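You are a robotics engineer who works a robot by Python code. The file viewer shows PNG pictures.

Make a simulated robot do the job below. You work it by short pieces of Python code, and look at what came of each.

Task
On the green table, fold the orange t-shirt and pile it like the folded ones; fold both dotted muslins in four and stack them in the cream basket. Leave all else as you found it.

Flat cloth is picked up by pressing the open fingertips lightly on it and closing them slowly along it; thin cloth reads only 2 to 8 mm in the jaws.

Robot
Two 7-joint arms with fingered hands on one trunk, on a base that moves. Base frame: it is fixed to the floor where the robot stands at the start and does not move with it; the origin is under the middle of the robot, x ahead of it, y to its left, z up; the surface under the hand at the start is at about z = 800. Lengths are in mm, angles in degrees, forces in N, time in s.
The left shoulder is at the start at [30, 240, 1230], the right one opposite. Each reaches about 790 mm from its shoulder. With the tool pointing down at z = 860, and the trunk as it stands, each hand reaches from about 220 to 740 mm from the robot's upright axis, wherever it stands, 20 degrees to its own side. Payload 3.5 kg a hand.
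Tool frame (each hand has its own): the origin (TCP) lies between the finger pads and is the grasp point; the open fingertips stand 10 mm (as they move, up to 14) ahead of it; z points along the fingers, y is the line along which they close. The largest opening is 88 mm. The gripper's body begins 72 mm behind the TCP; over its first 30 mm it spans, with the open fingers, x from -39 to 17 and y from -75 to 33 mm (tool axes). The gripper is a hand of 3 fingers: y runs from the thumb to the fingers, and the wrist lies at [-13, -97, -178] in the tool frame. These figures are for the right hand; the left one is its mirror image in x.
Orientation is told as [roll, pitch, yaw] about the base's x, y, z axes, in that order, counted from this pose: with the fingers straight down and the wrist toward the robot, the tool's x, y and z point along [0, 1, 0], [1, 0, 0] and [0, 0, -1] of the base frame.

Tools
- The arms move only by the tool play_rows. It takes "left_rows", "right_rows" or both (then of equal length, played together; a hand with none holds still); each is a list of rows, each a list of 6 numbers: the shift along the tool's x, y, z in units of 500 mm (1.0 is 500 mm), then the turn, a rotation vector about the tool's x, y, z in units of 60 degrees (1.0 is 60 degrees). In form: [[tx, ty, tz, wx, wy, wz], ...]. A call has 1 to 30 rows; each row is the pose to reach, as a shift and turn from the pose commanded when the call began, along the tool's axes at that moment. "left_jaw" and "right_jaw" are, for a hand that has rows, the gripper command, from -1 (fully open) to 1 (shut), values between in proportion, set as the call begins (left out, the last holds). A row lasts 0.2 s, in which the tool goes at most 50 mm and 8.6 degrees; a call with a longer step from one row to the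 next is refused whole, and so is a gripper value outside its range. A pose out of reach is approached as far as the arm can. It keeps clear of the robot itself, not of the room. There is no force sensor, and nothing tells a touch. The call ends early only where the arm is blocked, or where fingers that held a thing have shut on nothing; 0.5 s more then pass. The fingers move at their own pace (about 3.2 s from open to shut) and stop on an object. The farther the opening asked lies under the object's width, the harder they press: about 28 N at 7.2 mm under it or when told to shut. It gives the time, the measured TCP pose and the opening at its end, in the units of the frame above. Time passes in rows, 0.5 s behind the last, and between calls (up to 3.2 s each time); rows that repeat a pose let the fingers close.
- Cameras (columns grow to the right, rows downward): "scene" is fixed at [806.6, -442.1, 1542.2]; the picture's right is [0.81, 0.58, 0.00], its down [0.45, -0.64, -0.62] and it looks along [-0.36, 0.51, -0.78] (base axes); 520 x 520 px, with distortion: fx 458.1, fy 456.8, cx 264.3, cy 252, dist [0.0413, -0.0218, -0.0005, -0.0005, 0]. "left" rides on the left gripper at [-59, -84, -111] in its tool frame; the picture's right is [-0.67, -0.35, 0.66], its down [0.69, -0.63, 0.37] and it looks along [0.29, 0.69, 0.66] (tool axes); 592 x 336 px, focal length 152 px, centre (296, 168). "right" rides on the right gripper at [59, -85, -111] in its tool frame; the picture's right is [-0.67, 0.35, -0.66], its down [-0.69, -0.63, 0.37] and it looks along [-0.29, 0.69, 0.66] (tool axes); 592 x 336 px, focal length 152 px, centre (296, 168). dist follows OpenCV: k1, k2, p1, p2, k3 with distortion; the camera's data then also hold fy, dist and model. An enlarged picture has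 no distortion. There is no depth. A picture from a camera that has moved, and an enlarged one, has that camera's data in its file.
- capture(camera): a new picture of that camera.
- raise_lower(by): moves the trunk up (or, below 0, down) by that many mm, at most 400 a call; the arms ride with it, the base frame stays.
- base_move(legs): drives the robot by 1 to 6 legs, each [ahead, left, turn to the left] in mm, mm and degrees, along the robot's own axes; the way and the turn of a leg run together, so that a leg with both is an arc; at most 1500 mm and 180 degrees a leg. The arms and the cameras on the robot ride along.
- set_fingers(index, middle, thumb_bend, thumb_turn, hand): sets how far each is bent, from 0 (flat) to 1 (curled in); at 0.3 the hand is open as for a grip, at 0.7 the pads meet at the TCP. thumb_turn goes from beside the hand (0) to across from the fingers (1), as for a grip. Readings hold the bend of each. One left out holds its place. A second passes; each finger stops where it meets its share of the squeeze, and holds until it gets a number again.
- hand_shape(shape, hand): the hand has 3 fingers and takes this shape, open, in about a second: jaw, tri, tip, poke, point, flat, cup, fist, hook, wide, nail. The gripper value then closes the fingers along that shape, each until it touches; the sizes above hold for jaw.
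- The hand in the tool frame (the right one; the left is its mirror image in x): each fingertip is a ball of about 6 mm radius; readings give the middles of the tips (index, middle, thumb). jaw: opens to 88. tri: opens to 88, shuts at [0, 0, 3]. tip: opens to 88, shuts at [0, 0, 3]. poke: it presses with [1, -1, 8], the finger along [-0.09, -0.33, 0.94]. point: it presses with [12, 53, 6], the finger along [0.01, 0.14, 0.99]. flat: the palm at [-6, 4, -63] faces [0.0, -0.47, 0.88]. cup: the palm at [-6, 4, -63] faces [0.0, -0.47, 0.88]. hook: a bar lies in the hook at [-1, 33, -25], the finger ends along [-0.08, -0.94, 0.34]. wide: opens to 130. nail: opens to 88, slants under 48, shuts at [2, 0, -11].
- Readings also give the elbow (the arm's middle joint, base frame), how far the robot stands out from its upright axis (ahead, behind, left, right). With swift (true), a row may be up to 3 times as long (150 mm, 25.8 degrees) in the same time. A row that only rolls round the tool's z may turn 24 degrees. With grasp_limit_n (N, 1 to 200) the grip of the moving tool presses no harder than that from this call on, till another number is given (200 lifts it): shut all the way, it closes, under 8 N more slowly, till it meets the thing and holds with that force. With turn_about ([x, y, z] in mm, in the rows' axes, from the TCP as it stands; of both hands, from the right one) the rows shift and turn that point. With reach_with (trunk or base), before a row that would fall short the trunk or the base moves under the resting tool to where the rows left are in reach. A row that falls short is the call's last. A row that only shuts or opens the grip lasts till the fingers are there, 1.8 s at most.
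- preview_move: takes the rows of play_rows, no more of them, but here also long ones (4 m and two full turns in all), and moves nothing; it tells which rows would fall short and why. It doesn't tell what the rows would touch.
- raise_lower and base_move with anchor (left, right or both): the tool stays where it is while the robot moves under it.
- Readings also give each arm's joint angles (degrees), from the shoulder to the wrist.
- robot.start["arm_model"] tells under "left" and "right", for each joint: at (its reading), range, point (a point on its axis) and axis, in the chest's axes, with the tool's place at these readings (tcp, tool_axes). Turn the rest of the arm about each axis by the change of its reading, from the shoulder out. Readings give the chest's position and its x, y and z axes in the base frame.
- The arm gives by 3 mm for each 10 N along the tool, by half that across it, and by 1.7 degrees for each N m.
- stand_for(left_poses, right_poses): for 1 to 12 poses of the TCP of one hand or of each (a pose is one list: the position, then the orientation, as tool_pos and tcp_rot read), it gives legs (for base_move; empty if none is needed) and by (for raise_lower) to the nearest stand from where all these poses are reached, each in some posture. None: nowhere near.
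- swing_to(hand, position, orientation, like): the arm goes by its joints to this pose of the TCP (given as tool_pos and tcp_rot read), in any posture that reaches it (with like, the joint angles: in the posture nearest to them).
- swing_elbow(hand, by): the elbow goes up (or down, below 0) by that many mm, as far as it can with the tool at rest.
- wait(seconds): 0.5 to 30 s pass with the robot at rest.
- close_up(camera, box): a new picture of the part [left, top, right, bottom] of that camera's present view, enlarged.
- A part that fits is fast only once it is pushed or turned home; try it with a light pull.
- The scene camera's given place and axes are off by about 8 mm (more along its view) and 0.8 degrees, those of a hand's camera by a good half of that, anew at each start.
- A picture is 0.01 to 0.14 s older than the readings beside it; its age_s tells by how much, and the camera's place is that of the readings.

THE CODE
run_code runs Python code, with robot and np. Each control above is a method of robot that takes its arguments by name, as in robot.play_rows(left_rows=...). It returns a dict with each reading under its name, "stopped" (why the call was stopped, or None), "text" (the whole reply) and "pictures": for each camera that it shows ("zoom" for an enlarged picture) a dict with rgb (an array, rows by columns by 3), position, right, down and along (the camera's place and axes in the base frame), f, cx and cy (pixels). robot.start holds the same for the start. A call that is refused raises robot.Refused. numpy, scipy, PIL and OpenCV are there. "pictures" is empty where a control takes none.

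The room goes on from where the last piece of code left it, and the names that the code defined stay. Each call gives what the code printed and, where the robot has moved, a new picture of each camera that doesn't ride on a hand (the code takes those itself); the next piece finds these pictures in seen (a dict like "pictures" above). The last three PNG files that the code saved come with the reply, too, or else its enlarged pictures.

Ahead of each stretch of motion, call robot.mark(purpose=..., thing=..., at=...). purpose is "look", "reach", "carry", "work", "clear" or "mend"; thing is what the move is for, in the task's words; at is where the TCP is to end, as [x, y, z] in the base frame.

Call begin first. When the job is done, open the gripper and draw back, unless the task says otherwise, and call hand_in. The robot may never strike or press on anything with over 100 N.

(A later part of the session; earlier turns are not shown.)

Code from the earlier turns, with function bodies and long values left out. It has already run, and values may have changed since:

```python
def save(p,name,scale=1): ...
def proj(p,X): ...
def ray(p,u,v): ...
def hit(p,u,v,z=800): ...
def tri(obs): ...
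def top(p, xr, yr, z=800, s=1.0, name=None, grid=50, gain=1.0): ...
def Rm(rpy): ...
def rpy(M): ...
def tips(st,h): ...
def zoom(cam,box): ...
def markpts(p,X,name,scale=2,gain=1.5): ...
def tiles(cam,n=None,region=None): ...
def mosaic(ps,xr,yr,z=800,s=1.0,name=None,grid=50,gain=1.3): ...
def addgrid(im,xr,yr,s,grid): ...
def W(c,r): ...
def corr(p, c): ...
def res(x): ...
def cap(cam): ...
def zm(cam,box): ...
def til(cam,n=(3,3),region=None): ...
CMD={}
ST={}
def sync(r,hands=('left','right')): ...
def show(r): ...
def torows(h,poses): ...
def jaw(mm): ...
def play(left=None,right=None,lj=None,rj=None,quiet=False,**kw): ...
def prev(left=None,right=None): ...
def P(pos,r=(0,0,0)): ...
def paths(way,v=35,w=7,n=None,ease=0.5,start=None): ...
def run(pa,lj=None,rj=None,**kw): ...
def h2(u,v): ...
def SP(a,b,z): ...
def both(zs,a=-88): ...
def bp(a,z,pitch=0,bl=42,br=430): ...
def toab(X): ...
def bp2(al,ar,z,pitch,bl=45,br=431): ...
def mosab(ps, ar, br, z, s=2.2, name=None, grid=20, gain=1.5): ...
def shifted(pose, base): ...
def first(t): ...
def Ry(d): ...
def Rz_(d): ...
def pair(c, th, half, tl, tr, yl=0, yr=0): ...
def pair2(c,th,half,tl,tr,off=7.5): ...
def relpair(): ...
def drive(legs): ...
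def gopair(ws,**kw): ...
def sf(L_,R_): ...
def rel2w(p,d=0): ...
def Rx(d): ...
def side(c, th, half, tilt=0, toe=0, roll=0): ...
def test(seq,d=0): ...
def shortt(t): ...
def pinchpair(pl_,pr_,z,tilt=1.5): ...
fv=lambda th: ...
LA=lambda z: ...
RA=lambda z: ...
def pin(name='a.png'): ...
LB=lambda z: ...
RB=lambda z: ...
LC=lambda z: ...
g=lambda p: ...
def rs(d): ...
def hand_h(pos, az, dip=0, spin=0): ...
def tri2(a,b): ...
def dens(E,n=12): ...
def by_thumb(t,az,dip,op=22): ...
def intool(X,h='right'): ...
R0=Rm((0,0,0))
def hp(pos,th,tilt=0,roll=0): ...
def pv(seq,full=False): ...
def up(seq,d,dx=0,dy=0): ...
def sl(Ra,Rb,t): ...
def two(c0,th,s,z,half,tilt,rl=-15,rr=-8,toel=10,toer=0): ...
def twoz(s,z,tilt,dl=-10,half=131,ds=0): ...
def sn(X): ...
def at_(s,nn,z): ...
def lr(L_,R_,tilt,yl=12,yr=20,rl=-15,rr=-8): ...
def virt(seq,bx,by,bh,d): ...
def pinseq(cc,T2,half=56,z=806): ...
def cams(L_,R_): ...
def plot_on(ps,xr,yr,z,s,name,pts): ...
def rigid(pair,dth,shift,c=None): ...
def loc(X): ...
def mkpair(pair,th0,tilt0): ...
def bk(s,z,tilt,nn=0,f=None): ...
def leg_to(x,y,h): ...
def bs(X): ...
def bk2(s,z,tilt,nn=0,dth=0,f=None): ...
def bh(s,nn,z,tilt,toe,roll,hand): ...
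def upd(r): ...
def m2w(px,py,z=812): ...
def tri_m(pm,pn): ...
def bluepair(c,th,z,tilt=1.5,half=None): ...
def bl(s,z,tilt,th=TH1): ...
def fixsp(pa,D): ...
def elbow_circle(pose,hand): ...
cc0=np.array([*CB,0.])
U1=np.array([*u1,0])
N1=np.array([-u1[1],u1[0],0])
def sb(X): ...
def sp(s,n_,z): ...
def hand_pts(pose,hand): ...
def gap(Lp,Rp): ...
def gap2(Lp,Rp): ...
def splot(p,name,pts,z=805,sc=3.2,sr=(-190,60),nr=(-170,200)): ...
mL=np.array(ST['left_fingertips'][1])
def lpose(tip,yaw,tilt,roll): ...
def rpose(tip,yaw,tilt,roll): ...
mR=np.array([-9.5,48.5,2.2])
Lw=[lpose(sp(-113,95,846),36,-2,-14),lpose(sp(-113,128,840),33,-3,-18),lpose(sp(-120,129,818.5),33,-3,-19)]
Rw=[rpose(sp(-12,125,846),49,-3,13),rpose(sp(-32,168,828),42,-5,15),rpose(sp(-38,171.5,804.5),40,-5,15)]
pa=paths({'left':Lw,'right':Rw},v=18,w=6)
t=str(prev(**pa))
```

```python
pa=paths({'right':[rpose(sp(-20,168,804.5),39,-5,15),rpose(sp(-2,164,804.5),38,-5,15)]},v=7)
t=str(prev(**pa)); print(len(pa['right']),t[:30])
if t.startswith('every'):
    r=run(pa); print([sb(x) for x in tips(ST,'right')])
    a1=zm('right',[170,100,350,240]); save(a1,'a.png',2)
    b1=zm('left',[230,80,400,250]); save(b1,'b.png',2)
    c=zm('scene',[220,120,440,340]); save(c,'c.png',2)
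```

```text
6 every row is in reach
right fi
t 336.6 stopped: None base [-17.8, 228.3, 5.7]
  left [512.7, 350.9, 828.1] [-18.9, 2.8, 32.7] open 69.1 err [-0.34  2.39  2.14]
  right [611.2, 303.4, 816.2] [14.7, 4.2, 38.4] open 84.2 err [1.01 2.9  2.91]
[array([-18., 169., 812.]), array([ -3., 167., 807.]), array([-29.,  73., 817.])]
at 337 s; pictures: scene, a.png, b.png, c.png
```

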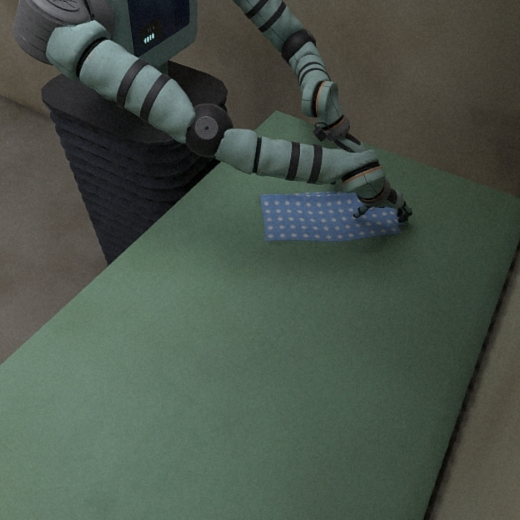

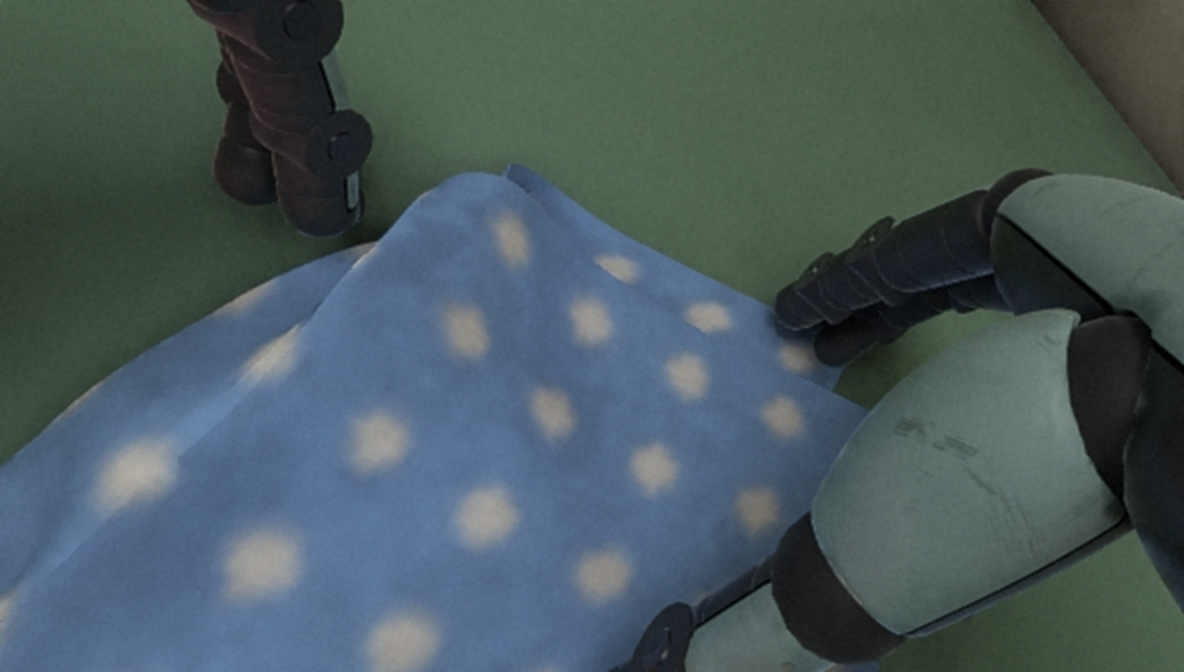

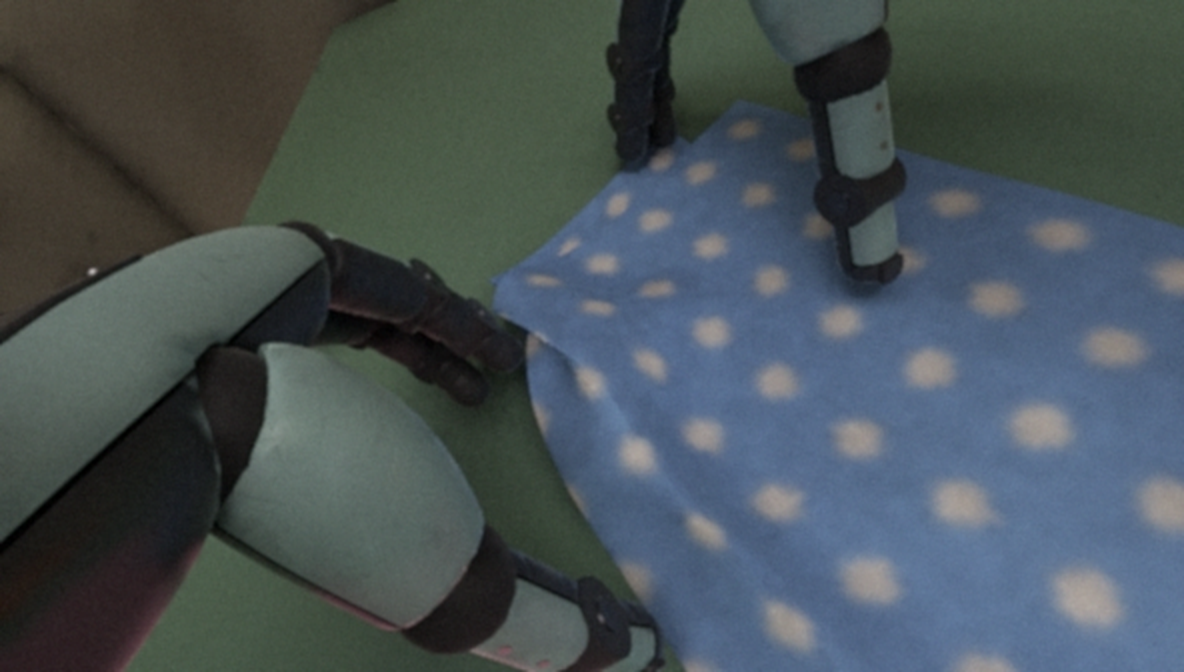

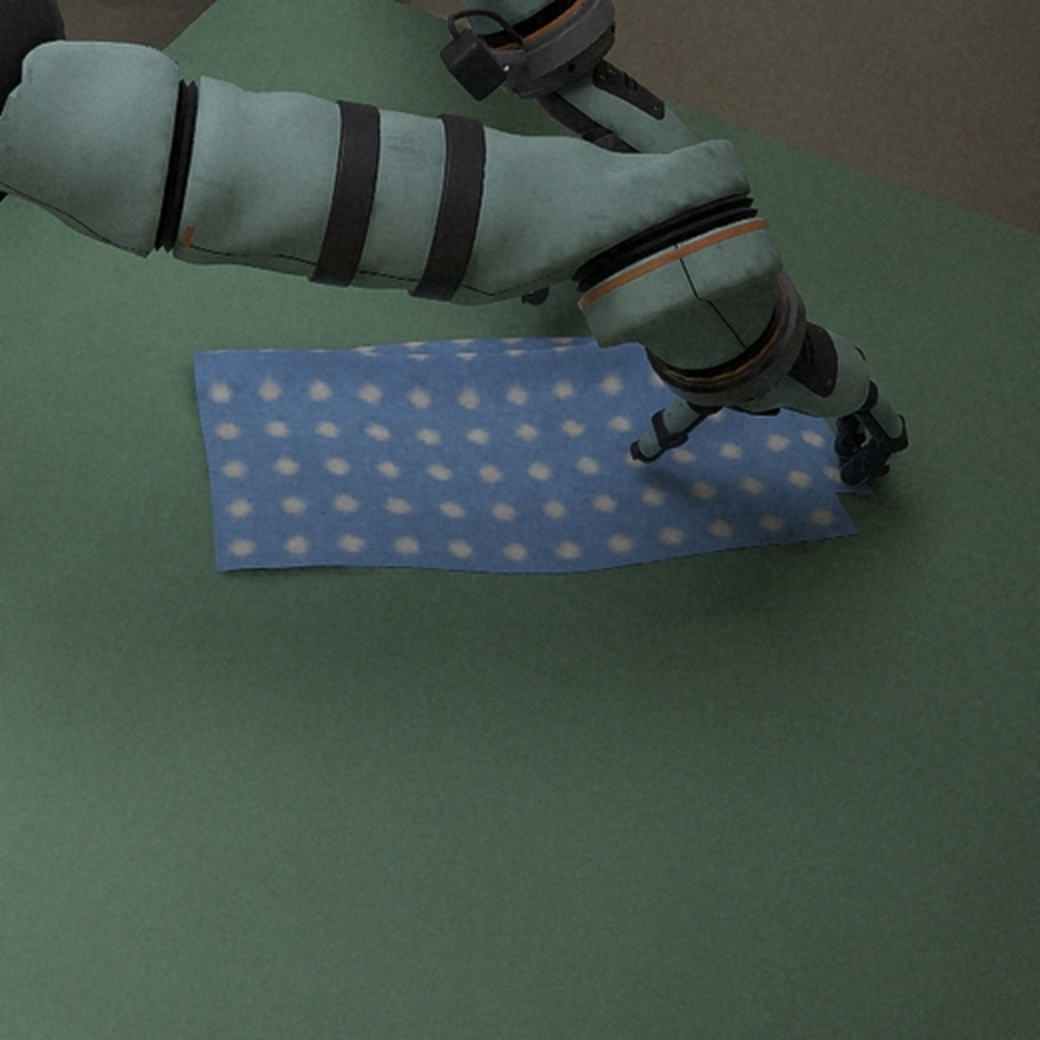

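```python
for nm,pa_,pb in [('tip top',(470,173),(497,300)),('tip bottom',(512,165),(495,280)),('r4c11',(511,241),(543,281)),('r4c10',(465,331),(597,307)),('r3c11',(590,321),(602,263)),('r2c11',(686,377),(654,220)),('r1c11',(782,417),(702,172)),('U c10',(366,252),(535,340)),('U c9',(272,357),(590,381)),('U c8',(135,475),(637,454)),('bot r0',(795,357),(662,160)),('bot r1',(708,317),(618,204)),('bot r2',(617,268),(570,246))]:
    X,e=tri([(a1,*h2(*pa_)),(b1,*h2(*pb))]); print(nm,sb(X),round(float(e[0]),1))
for p in [(858,532),(875,494),(218,571),(194,354),(560,572)]: print(sb(hit(c,*h2(*p),803)))
```

```text
tip top [-95. 154. 817.] 0.7
tip bottom [-89. 162. 816.] 0.5
r4c11 [-81. 143. 818.] 0.3
r4c10 [-79. 120. 819.] 0.0
r3c11 [-60. 142. 807.] 0.1
r2c11 [-36. 140. 806.] 0.2
r1c11 [-12. 140. 808.] 0.3
U c10 [-99. 124. 823.] 0.2
U c9 [-99.  99. 825.] 0.1
U c8 [-104.   79.  819.] 0.0
bot r0 [-13. 158. 807.] 0.1
bot r1 [-36. 158. 805.] 0.1
bot r2 [-60. 159. 806.] 0.1
[ 28. 156. 803.]
[  7. 174. 803.]
[  -9. -141.  803.]
[-152. -121.  803.]
[ 23.  12. 803.]
at 337 s; pictures: none, as the robot has not moved
```

```python
Lw=[lpose(sp(-114,132,838),33,-4,-17),lpose(sp(-92,136,836),34,-5,-13),lpose(sp(-86,137,820),34,-6,-11),lpose(sp(-87,137,806.5),34,-6,-11)]
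pa=paths({'left':Lw},v=13,w=6)
print([int(gap(l,CMD['right'])) for l in pa['left']])
t=str(prev(**pa)); print(len(pa['left']),t[:100])
```

```text
[37, 35, 23, 10, 0, -5, -6]
7 every row is in reach
left fingertips at the last pose, as now bent (base frame): [[580.0, 350.0, 81
at 337 s; pictures: scene
```

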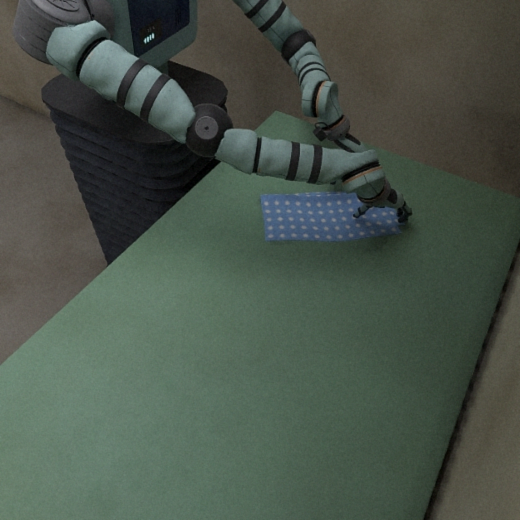

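```python
print(mL,mR,U1,N1,cc0)
print({k:ST[k] for k in ST if 'finger' in k or 'open' in k or 'elbow' in k})
ps=cap('scene'); pl=cap('left'); pr=cap('right')
splot(ps,'a.png',list(tips(ST,'left'))+list(tips(ST,'right')))
save(pl,'b.png',2); save(pr,'c.png',2)
```

```text
[ 8.7 39.8  2.7] [-9.5 48.5  2.2] [ 0.74 -0.67  0.  ] [0.67 0.74 0.  ] [545. 200.   0.]
{'left_opening': 69.1, 'left_fingertips': [[-5.6, 39.6, 2.6], [8.7, 39.8, 2.7], [0.4, -40.8, 2.6]], 'left_elbow': [208.0, 574.0, 970.0], 'right_opening': 84.2, 'right_fingertips': [[5.5, 47.7, 2.2], [-10.3, 49.1, 2.7], [0.3, -48.9, 2.5]], 'right_elbow': [332.0, 70.0, 1056.0]}
at 337 s; pictures: a.png, b.png, c.png
```

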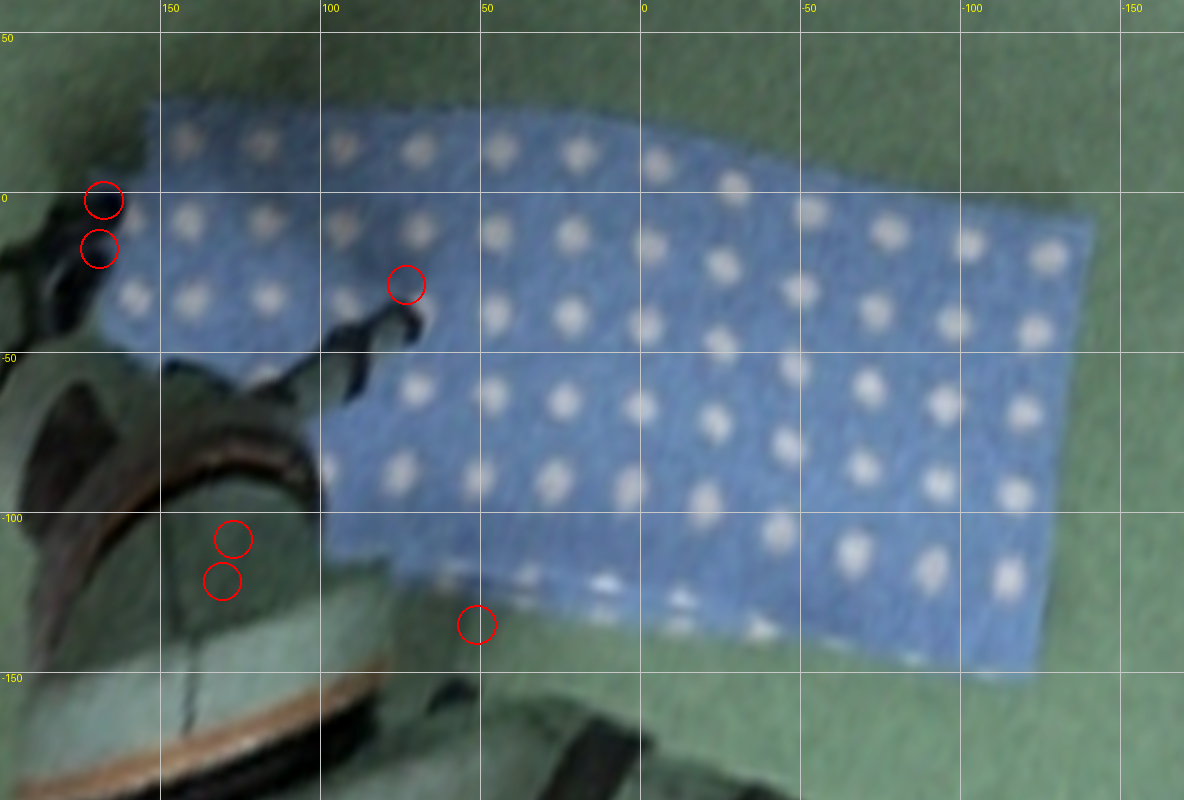

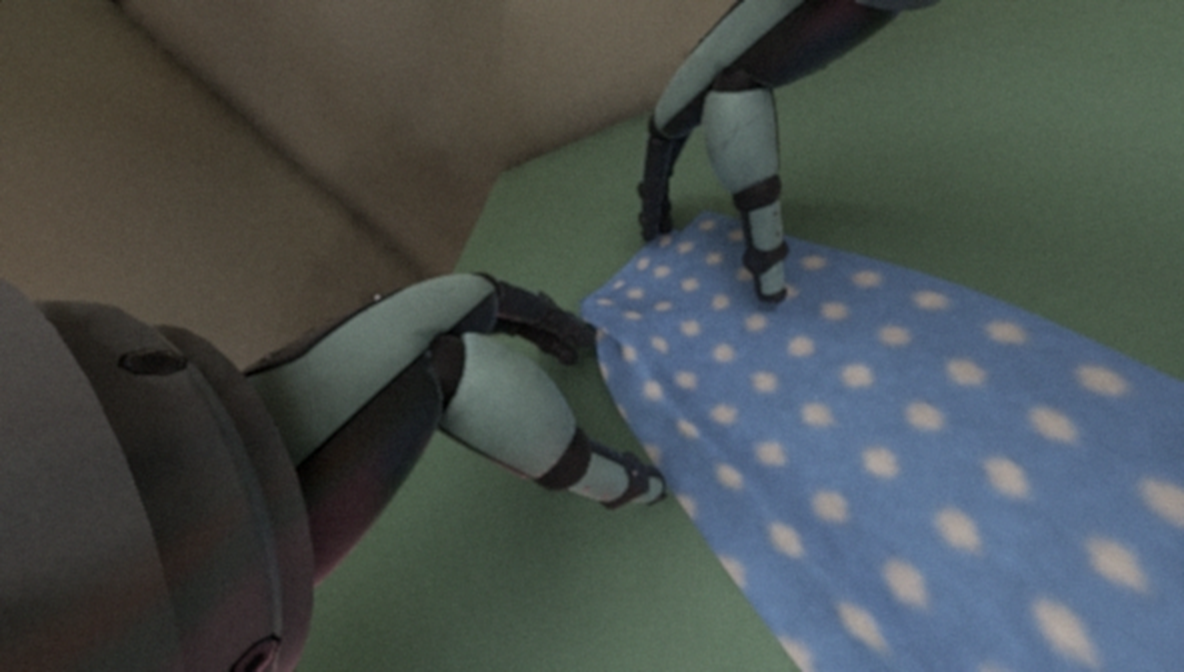

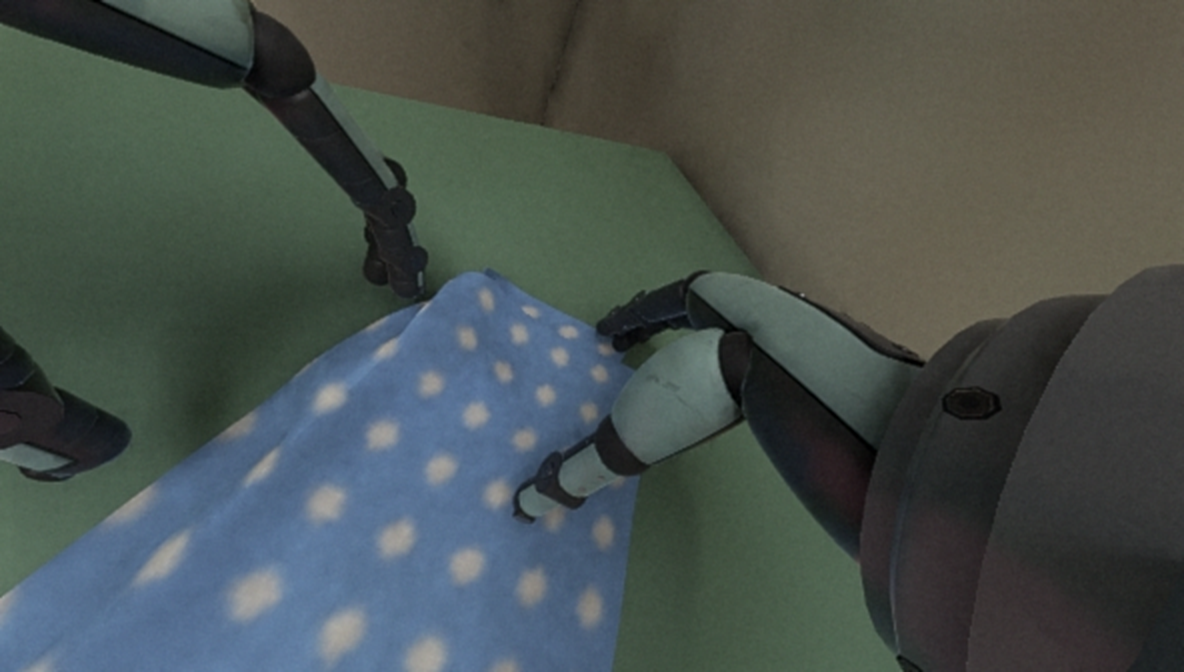

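```python
zr=zm('right',[170,110,350,230]); zl=zm('left',[260,90,420,220])
save(zr,'b.png'); save(zl,'c.png')
print(zr['rgb'].shape, zl['rgb'].shape)
print(CMD['left'][0],CMD['right'][0],gap2(CMD['left'],CMD['right']))
print([sb(t) for t in tips(ST,'left')],[sb(t) for t in tips(ST,'right')])
```

```text
(336, 592, 3) (336, 592, 3)
[513.04 348.51 825.96] [610.19 300.5  813.29] [(38, 0, 0), (51, 2, 0), (57, 1, 0)]
[array([-109.,  127.,  826.]), array([-122.,  131.,  821.]), array([-135.,   51.,  828.])] [array([-18., 169., 812.]), array([ -3., 167., 807.]), array([-29.,  73., 817.])]
at 337 s; pictures: b.png, c.png
```

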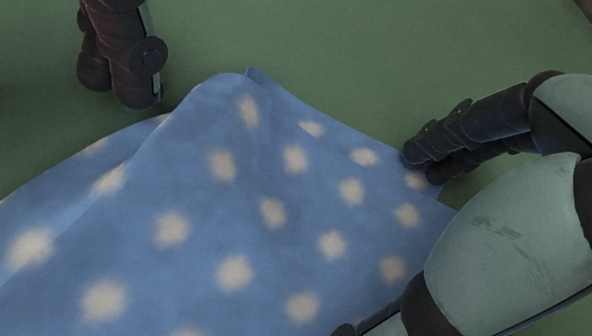

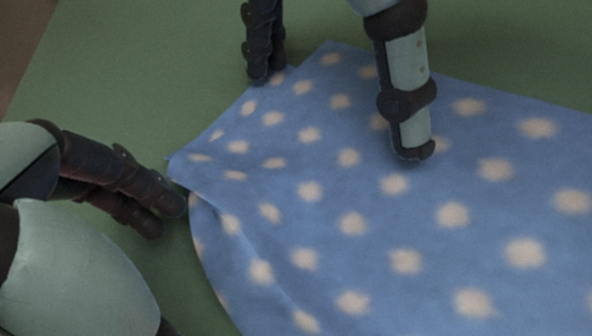

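```python
for yaw in (20,26,30,33,38):
  for tilt in (-3,0,4):
    for roll in (-11,-15,-19,-23):
        P=lpose(sp(-85,137,806.5),yaw,tilt,roll)
        th=P[0]+P[1]@np.array([0.4,-40.8,2.6]); ix=P[0]+P[1]@np.array([-5.6,39.6,2.6])
        print(yaw,tilt,roll,gap2(P,CMD['right'])[0],'thumb',sb(th),'idx',sb(ix))
```

```text
20 -3 -11 (16, 0, 0) thumb [-116.   62.  812.] idx [-73. 130. 809.]
20 -3 -15 (20, 0, 0) thumb [-116.   62.  813.] idx [-73. 131. 810.]
20 -3 -19 (24, 0, 0) thumb [-116.   62.  814.] idx [-73. 131. 811.]
20 -3 -23 (29, 0, 0) thumb [-116.   63.  814.] idx [-73. 131. 812.]
20 0 -11 (20, 2, 0) thumb [-116.   62.  808.] idx [-73. 130. 809.]
20 0 -15 (26, 0, 0) thumb [-116.   62.  809.] idx [-73. 130. 810.]
20 0 -19 (30, 0, 0) thumb [-116.   62.  809.] idx [-73. 130. 811.]
20 0 -23 (35, 0, 0) thumb [-116.   62.  810.] idx [-74. 131. 812.]
20 4 -11 (23, 2, 0) thumb [-116.   62.  803.] idx [-73. 130. 809.]
20 4 -15 (31, 2, 0) thumb [-116.   62.  803.] idx [-73. 130. 810.]
20 4 -19 (39, 0, 0) thumb [-116.   62.  804.] idx [-73. 130. 811.]
20 4 -23 (43, 0, 0) thumb [-116.   62.  804.] idx [-74. 130. 812.]
26 -3 -11 (8, 0, 0) thumb [-108.   59.  812.] idx [-72. 132. 809.]
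26 -3 -15 (11, 0, 0) thumb [-108.   59.  813.] idx [-72. 132. 810.]
26 -3 -19 (15, 0, 0) thumb [-108.   60.  814.] idx [-72. 132. 811.]
26 -3 -23 (20, 0, 0) thumb [-108.   60.  814.] idx [-73. 132. 812.]
26 0 -11 (11, 2, 0) thumb [-108.   59.  808.] idx [-72. 132. 809.]
26 0 -15 (18, 0, 0) thumb [-108.   59.  809.] idx [-72. 132. 810.]
26 0 -19 (21, 0, 0) thumb [-108.   59.  809.] idx [-73. 132. 811.]
26 0 -23 (26, 0, 0) thumb [-108.   59.  810.] idx [-73. 132. 812.]
26 4 -11 (14, 2, 0) thumb [-108.   59.  803.] idx [-72. 131. 809.]
26 4 -15 (23, 2, 0) thumb [-108.   59.  803.] idx [-72. 131. 810.]
26 4 -19 (30, 0, 0) thumb [-108.   59.  804.] idx [-73. 131. 811.]
26 4 -23 (34, 0, 0) thumb [-108.   59.  804.] idx [-73. 132. 812.]
30 -3 -11 (4, 0, 0) thumb [-102.   58.  812.] idx [-72. 133. 809.]
30 -3 -15 (6, 0, 0) thumb [-102.   58.  813.] idx [-72. 133. 810.]
30 -3 -19 (9, 0, 0) thumb [-102.   58.  814.] idx [-72. 133. 811.]
30 -3 -23 (14, 0, 0) thumb [-103.   58.  814.] idx [-72. 133. 812.]
30 0 -11 (6, 2, 0) thumb [-102.   58.  808.] idx [-72. 132. 809.]
30 0 -15 (13, 0, 0) thumb [-102.   58.  809.] idx [-72. 133. 810.]
30 0 -19 (16, 0, 0) thumb [-102.   58.  809.] idx [-72. 133. 811.]
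30 0 -23 (20, 0, 0) thumb [-103.   58.  810.] idx [-73. 133. 812.]
30 4 -11 (9, 2, 0) thumb [-102.   58.  803.] idx [-72. 132. 809.]
30 4 -15 (17, 2, 0) thumb [-102.   58.  803.] idx [-72. 132. 810.]
30 4 -19 (25, 0, 0) thumb [-102.   58.  804.] idx [-72. 132. 811.]
30 4 -23 (29, 0, 0) thumb [-103.   58.  804.] idx [-73. 132. 812.]
33 -3 -11 (1, 0, 0) thumb [-98.  57. 812.] idx [-71. 133. 809.]
33 -3 -15 (2, 0, 0) thumb [-98.  57. 813.] idx [-72. 133. 810.]
33 -3 -19 (5, 0, 0) thumb [-98.  57. 814.] idx [-72. 134. 811.]
33 -3 -23 (10, 0, 0) thumb [-98.  57. 814.] idx [-72. 134. 812.]
33 0 -11 (2, 2, 0) thumb [-98.  57. 808.] idx [-72. 133. 809.]
33 0 -15 (9, 0, 0) thumb [-98.  57. 809.] idx [-72. 133. 810.]
33 0 -19 (12, 0, 0) thumb [-98.  57. 809.] idx [-72. 133. 811.]
33 0 -23 (16, 0, 0) thumb [-99.  57. 810.] idx [-72. 133. 812.]
33 4 -11 (4, 2, 0) thumb [-98.  57. 803.] idx [-72. 133. 809.]
33 4 -15 (13, 2, 0) thumb [-98.  57. 803.] idx [-72. 133. 810.]
33 4 -19 (21, 0, 0) thumb [-98.  57. 804.] idx [-72. 133. 811.]
33 4 -23 (25, 0, 0) thumb [-99.  57. 804.] idx [-72. 133. 812.]
38 -3 -11 (-5, 2, 0) thumb [-91.  56. 812.] idx [-71. 135. 809.]
38 -3 -15 (-2, 0, 0) thumb [-91.  56. 813.] idx [-71. 135. 810.]
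38 -3 -19 (0, 0, 0) thumb [-91.  57. 814.] idx [-72. 135. 811.]
38 -3 -23 (3, 0, 0) thumb [-91.  57. 814.] idx [-72. 135. 812.]
38 0 -11 (-5, 2, 0) thumb [-91.  56. 808.] idx [-71. 134. 809.]
38 0 -15 (3, 2, 0) thumb [-91.  56. 809.] idx [-71. 134. 810.]
38 0 -19 (6, 0, 0) thumb [-91.  56. 809.] idx [-72. 134. 811.]
38 0 -23 (9, 0, 0) thumb [-92.  56. 810.] idx [-72. 135. 812.]
38 4 -11 (-2, 2, 0) thumb [-91.  56. 803.] idx [-71. 134. 809.]
38 4 -15 (6, 2, 0) thumb [-91.  56. 803.] idx [-72. 134. 810.]
38 4 -19 (14, 2, 0) thumb [-91.  56. 804.] idx [-72. 134. 811.]
38 4 -23 (18, 0, 0) thumb [-92.  56. 804.] idx [-72. 134. 812.]
at 337 s; pictures: none, as the robot has not moved
```

```python
Lw=[lpose(sp(-112,131,834),30,-3,-17),lpose(sp(-86,135,834),26,-3,-15),lpose(sp(-83,135,820),26,-3,-15),lpose(sp(-86,136,806.5),26,-3,-15)]
pa=paths({'left':Lw},v=20,w=6)
print(len(pa['left']),prev(**pa)[:100],min(gap(p,CMD['right']) for p in pa['left']))
robot.mark(purpose='mend',thing='blue dotted muslin',at=[float(x) for x in Lw[-1][0]])
r=run(pa)
print([sb(t) for t in tips(ST,'left')])
zr=zm('right',[130,100,370,240]); zl=zm('left',[240,80,440,220])
save(zr,'b.png',2); save(zl,'c.png',2)
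```

```text
5 every row is in reach
left fingertips at the last pose, as now bent (base frame): [[578.0, 348.0, 81 11.996523283455439
t 338.0 stopped: None base [-17.8, 228.3, 5.7]
  left [539.4, 336.0, 816.3] [-14.8, 2.8, 25.8] open 69.3 err [-0.57  1.62  2.86]
  right [611.4, 303.4, 816.5] [14.6, 4.2, 38.3] open 84.4 err [1.21 2.9  3.21]
[array([-75., 132., 813.]), array([-87., 137., 810.]), array([-110.,   59.,  816.])]
at 338 s; pictures: scene, b.png, c.png
```

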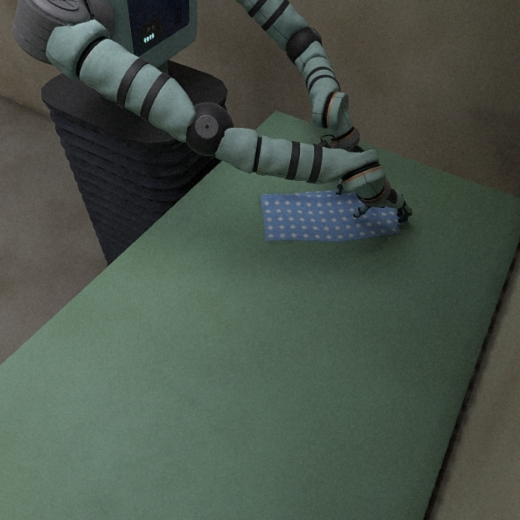

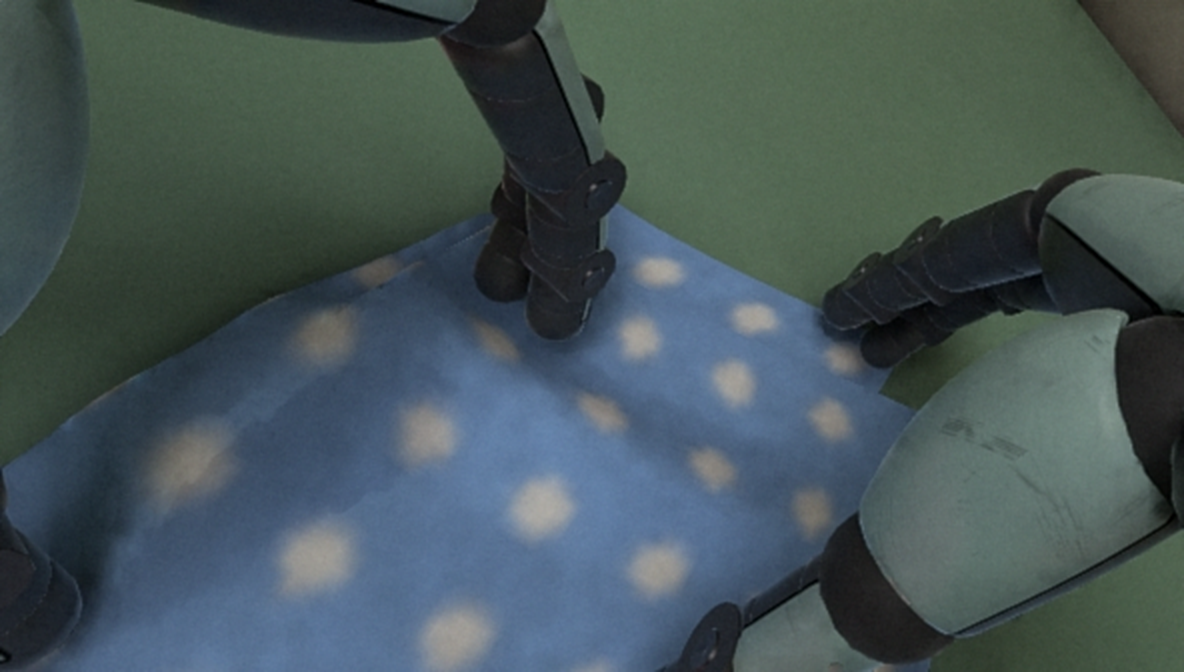

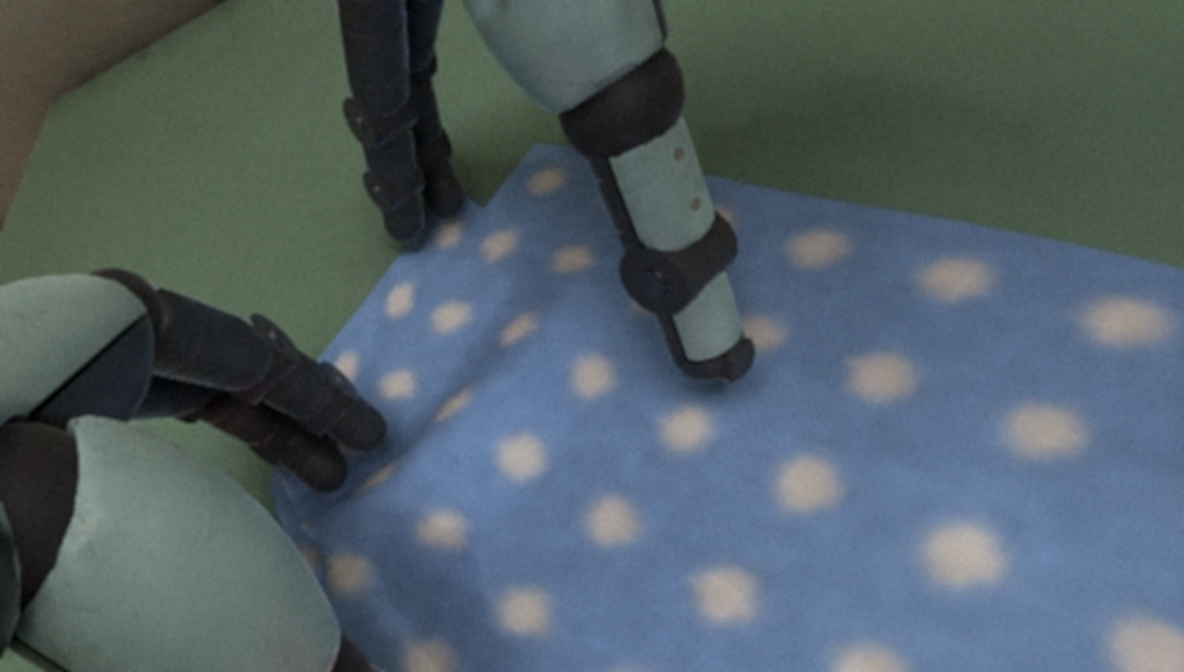

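```python
Lw=[lpose(sp(-90,139,805),26,-3,-15),lpose(sp(-106,152,805),26,-3,-15)]
pa=paths({'left':Lw},v=5,w=6)
print(len(pa['left']),prev(**pa)[:22],min(gap(p,CMD['right']) for p in pa['left']))
robot.mark(purpose='mend',thing='blue dotted muslin',at=[float(x) for x in Lw[-1][0]])
r=run(pa)
print([sb(t) for t in tips(ST,'left')])
zr=zm('right',[130,100,370,240]); zl=zm('left',[240,80,440,220])
save(zr,'b.png',2); save(zl,'c.png',2)
ps=cap('scene');splot(ps,'a.png',list(tips(ST,'left'))+list(tips(ST,'right')))
```

```text
7 every row is in reach
 13.249514026621831
t 339.8 stopped: None base [-17.8, 228.3, 5.7]
  left [535.8, 360.6, 815.8] [-14.9, 2.4, 25.6] open 68.9 err [-0.02  0.95  3.86]
  right [611.4, 302.9, 816.6] [14.6, 4.2, 38.3] open 84.4 err [1.21 2.4  3.31]
[array([-94., 147., 813.]), array([-106.,  153.,  809.]), array([-130.,   75.,  815.])]
at 340 s; pictures: scene, b.png, c.png, a.png
```

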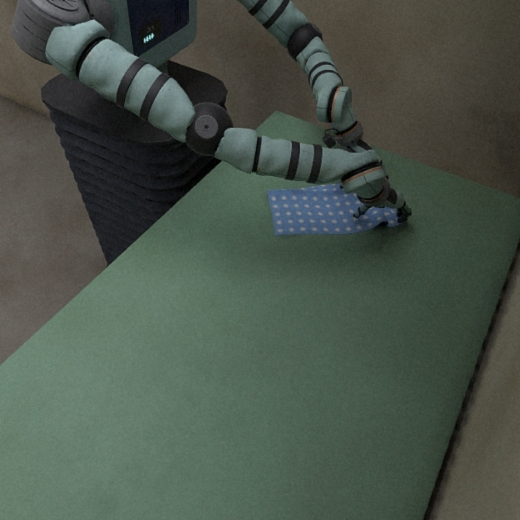

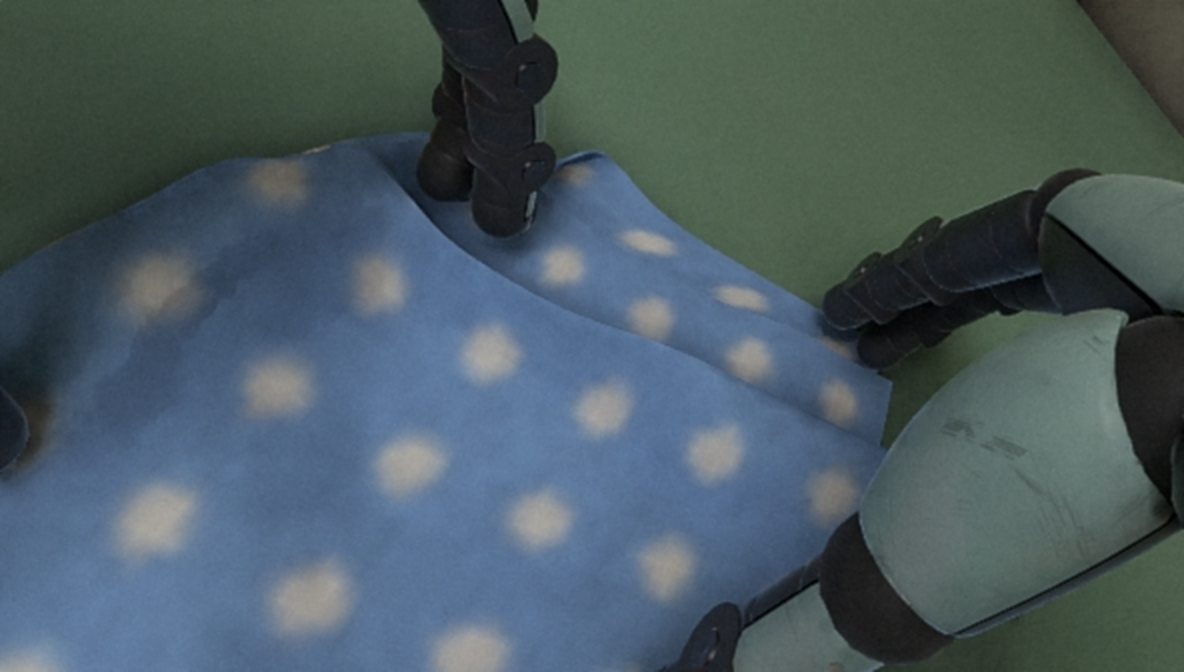

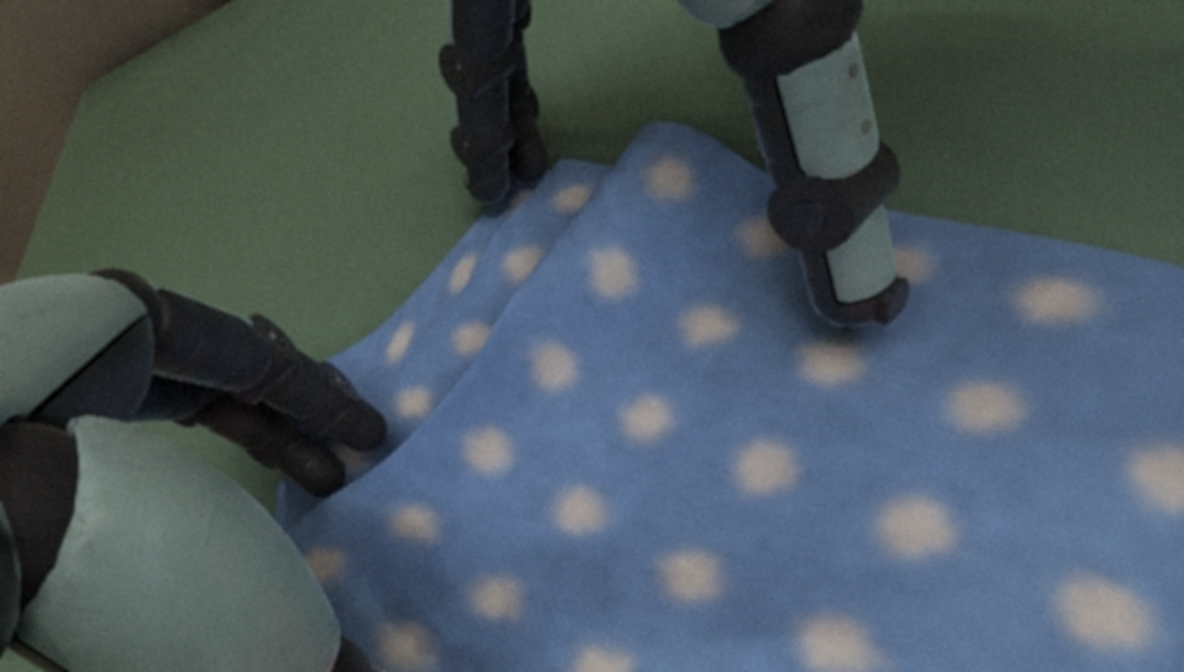

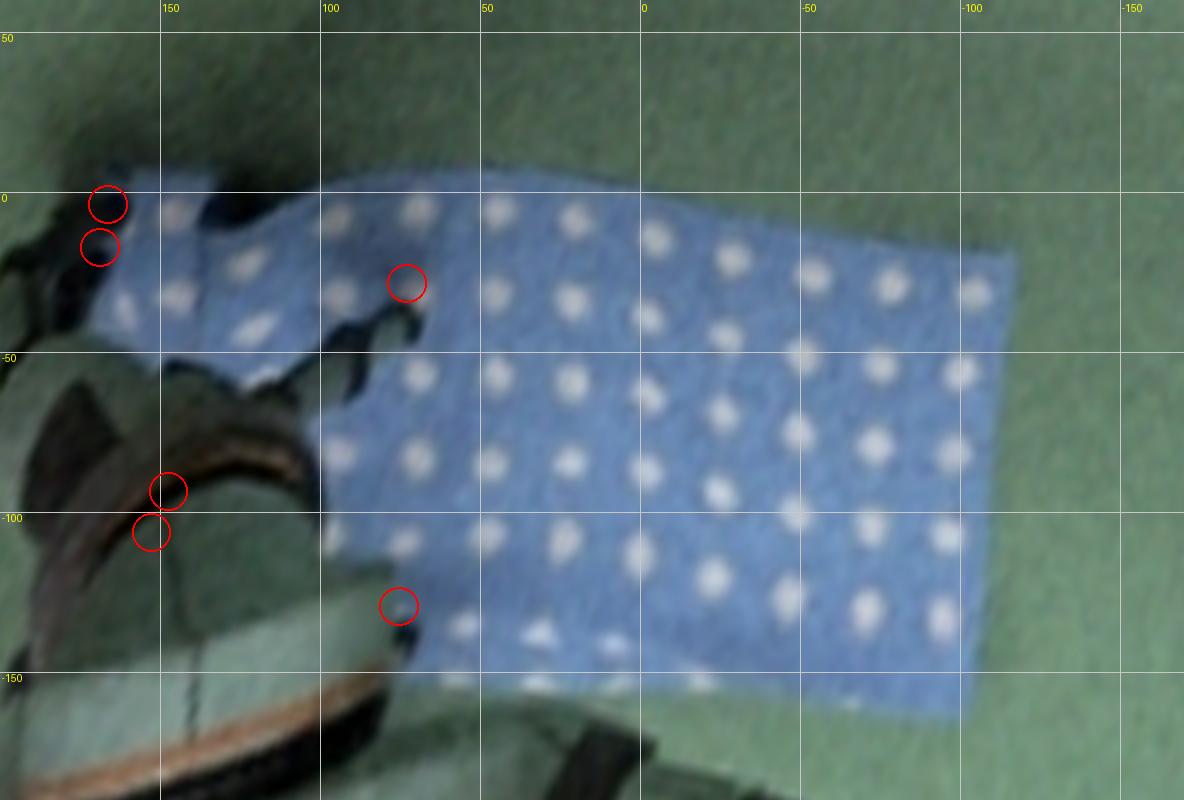

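```python
L0,R0_=CMD['left'],CMD['right']
up=lambda P,d:(P[0]+np.array(d,float),P[1])
Lw=[up(L0,[0,0,14]),up(L0,np.array([0,0,36])-6*N1)]
Rw=[up(R0_,np.array([0,0,18])+2*N1),up(R0_,np.array([0,0,40])-4*N1+2*U1)]
pa=paths({'left':Lw,'right':Rw},v=12,w=6)
print(len(pa['left']),prev(**pa)[:22],min(gap(p,q) for p,q in zip(pa['left'],pa['right'])))
robot.mark(purpose='clear',thing='blue dotted muslin',at=[float(x) for x in Lw[-1][0]])
r=run(pa)
pl=cap('left');pr=cap('right')
zr=zm('right',[130,100,370,260]); zl=zm('left',[240,90,460,250])
save(zr,'b.png',2); save(zl,'c.png',2)
ps=cap('scene');splot(ps,'a.png',list(tips(ST,'left'))+list(tips(ST,'right')))
```

```text
5 every row is in reach
 21.78468083595132
t 341.5 stopped: None base [-17.8, 228.3, 5.7]
  left [531.2, 356.8, 850.4] [-14.8, 2.9, 25.8] open 69.1 err [-0.6   1.61  2.46]
  right [608.5, 296.5, 854.6] [14.6, 4.9, 38.2] open 84.4 err [-0.5   0.31  1.31]
at 342 s; pictures: scene, b.png, c.png, a.png
```

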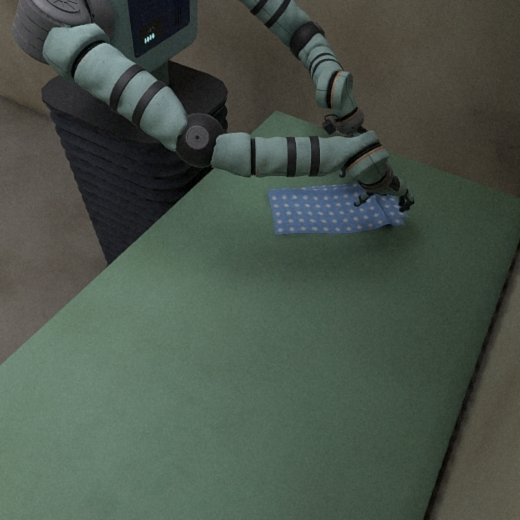

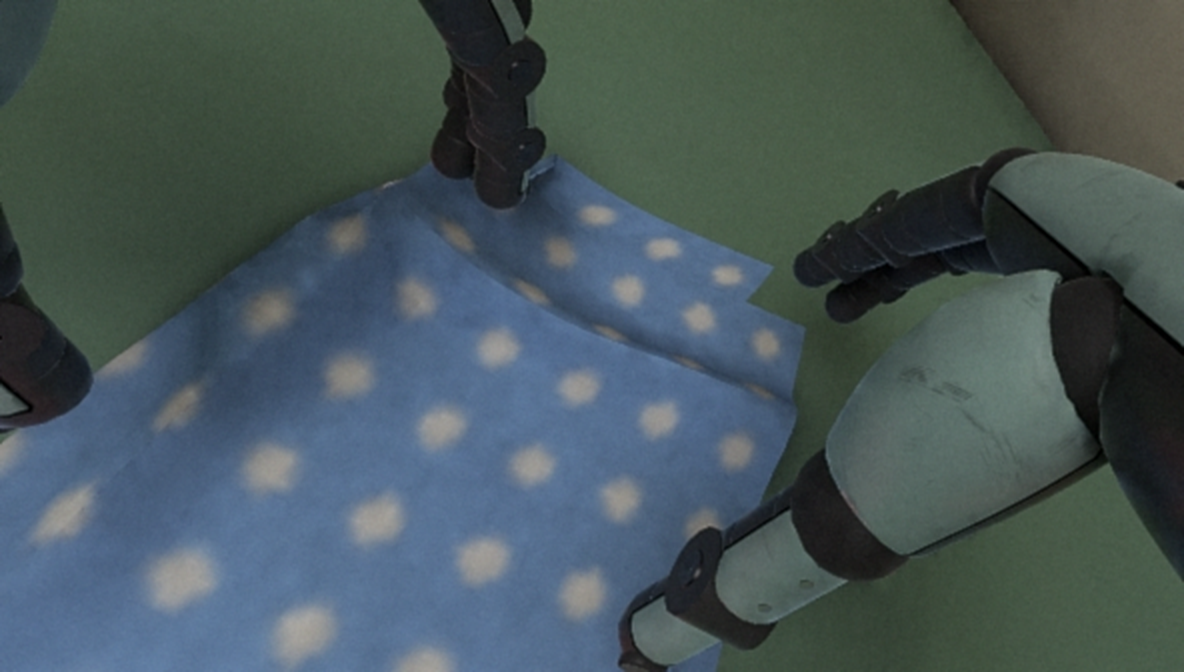

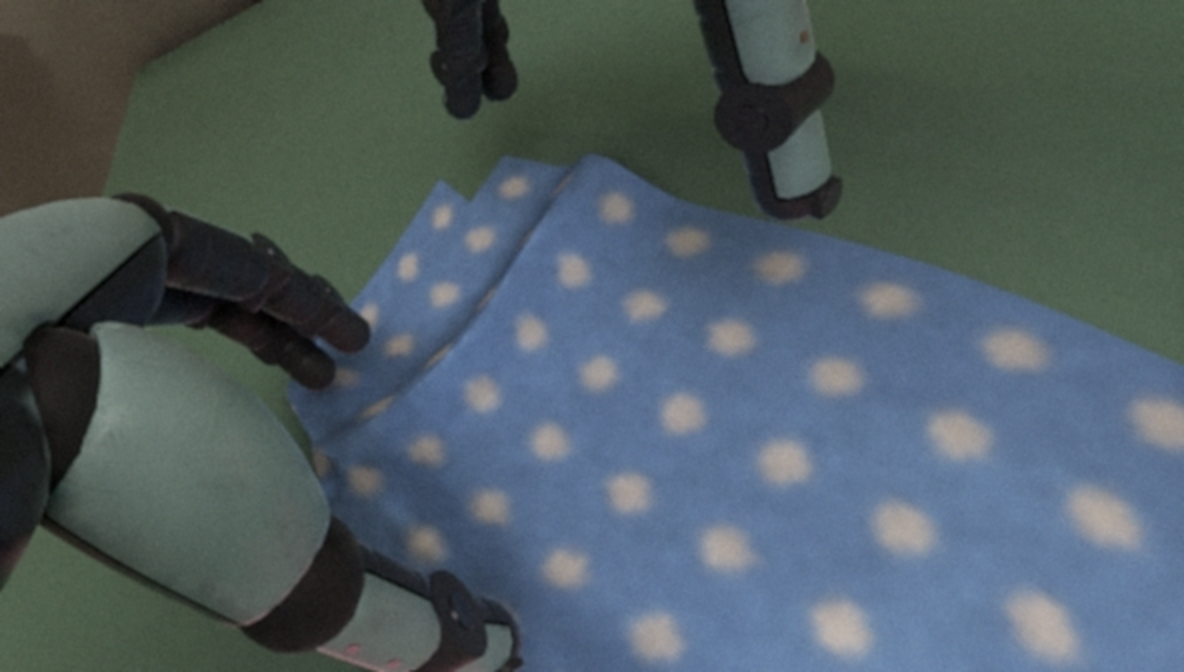

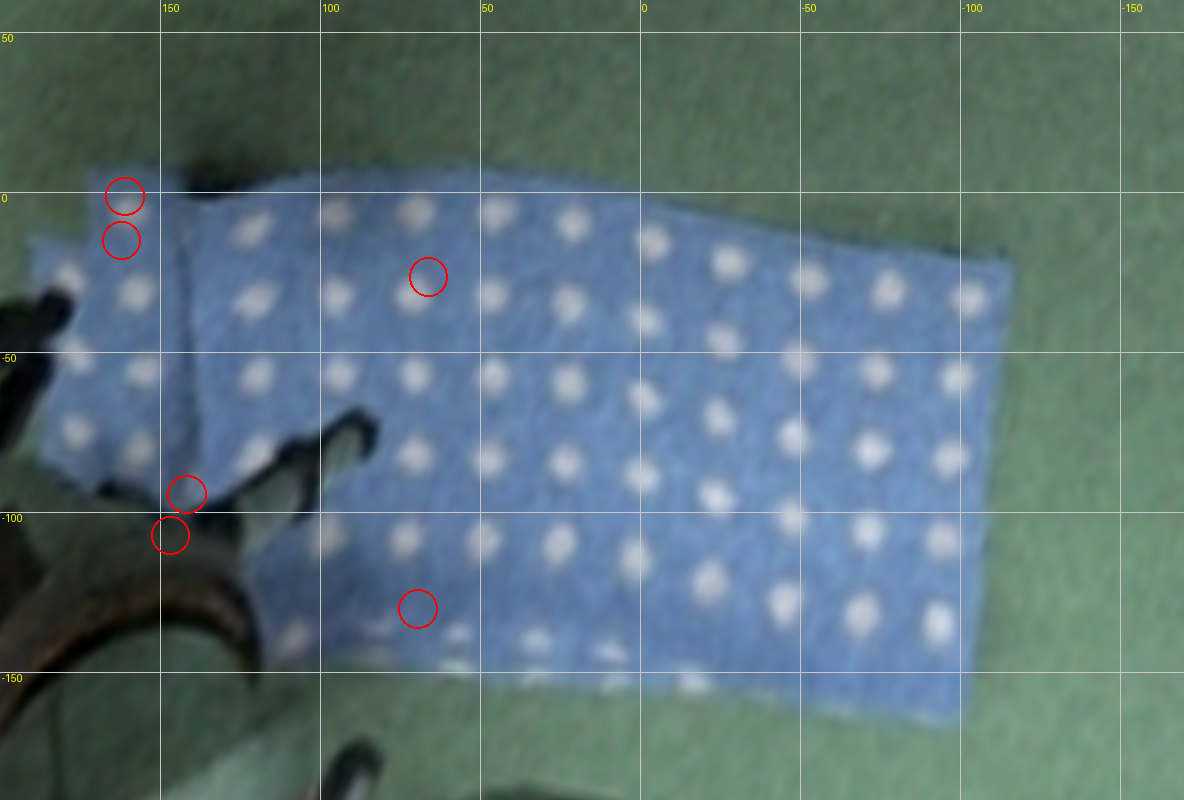

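```python
def tp(P,hand,op):
    sg=1 if hand=='right' else -1; h=op/2+6
    return [P[0]+P[1]@np.array(v) for v in ([sg*5.5,h,2.6],[-sg*8.9,h,2.7],[0,-h,2.6])]
for half,toe,roll in [(49,9,9),(46,10,10),(45,12,10),(44,12,12),(42,14,12)]:
    pr_=side(sp(-78,37,808.5),49.5,half,1.5,toe,roll)
    print(half,toe,roll,gap2(*pr_)[:2],np.round(np.linalg.norm(cams(*pr_)[0]-cams(*pr_)[1])))
    print('  L',[sb(t) for t in tp(pr_[0],'left',68)],' R',[sb(t) for t in tp(pr_[1],'right',68)])
# fold heights
pl=cap('left');pr=cap('right')
save(pl,'b.png',2); save(pr,'c.png',2)
zs=zm('scene',[255,165,415,255]); save(zs,'a.png',2)
```

```text
49 9 9 [(3, 0, 0), (35, 0, 1)] 44.0
  L [array([-116.,   75.,  808.]), array([-130.,   77.,  806.]), array([-132.,   -4.,  805.])]  R [array([-42.,  77., 808.]), array([-28.,  79., 806.]), array([-22.,  -1., 805.])]
46 10 10 [(5, 0, 0), (36, 0, 1)] 45.0
  L [array([-112.,   75.,  808.]), array([-126.,   77.,  805.]), array([-129.,   -4.,  805.])]  R [array([-46.,  76., 808.]), array([-32.,  79., 805.]), array([-24.,  -1., 805.])]
45 12 10 [(9, 0, 0), (40, 0, 1)] 49.0
  L [array([-110.,   74.,  808.]), array([-124.,   77.,  805.]), array([-130.,   -4.,  805.])]  R [array([-48.,  76., 808.]), array([-34.,  79., 805.]), array([-24.,  -1., 805.])]
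44 12 12 [(15, 0, 0), (46, 0, 1)] 55.0
  L [array([-109.,   74.,  808.]), array([-123.,   77.,  805.]), array([-129.,   -4.,  805.])]  R [array([-49.,  76., 808.]), array([-35.,  79., 805.]), array([-25.,  -1., 805.])]
42 14 12 [(17, 0, 0), (47, 5, 5)] 58.0
  L [array([-106.,   74.,  808.]), array([-119.,   77.,  805.]), array([-128.,   -3.,  805.])]  R [array([-52.,  75., 808.]), array([-39.,  79., 805.]), array([-26.,  -1., 805.])]
at 342 s; pictures: b.png, c.png, a.png
```

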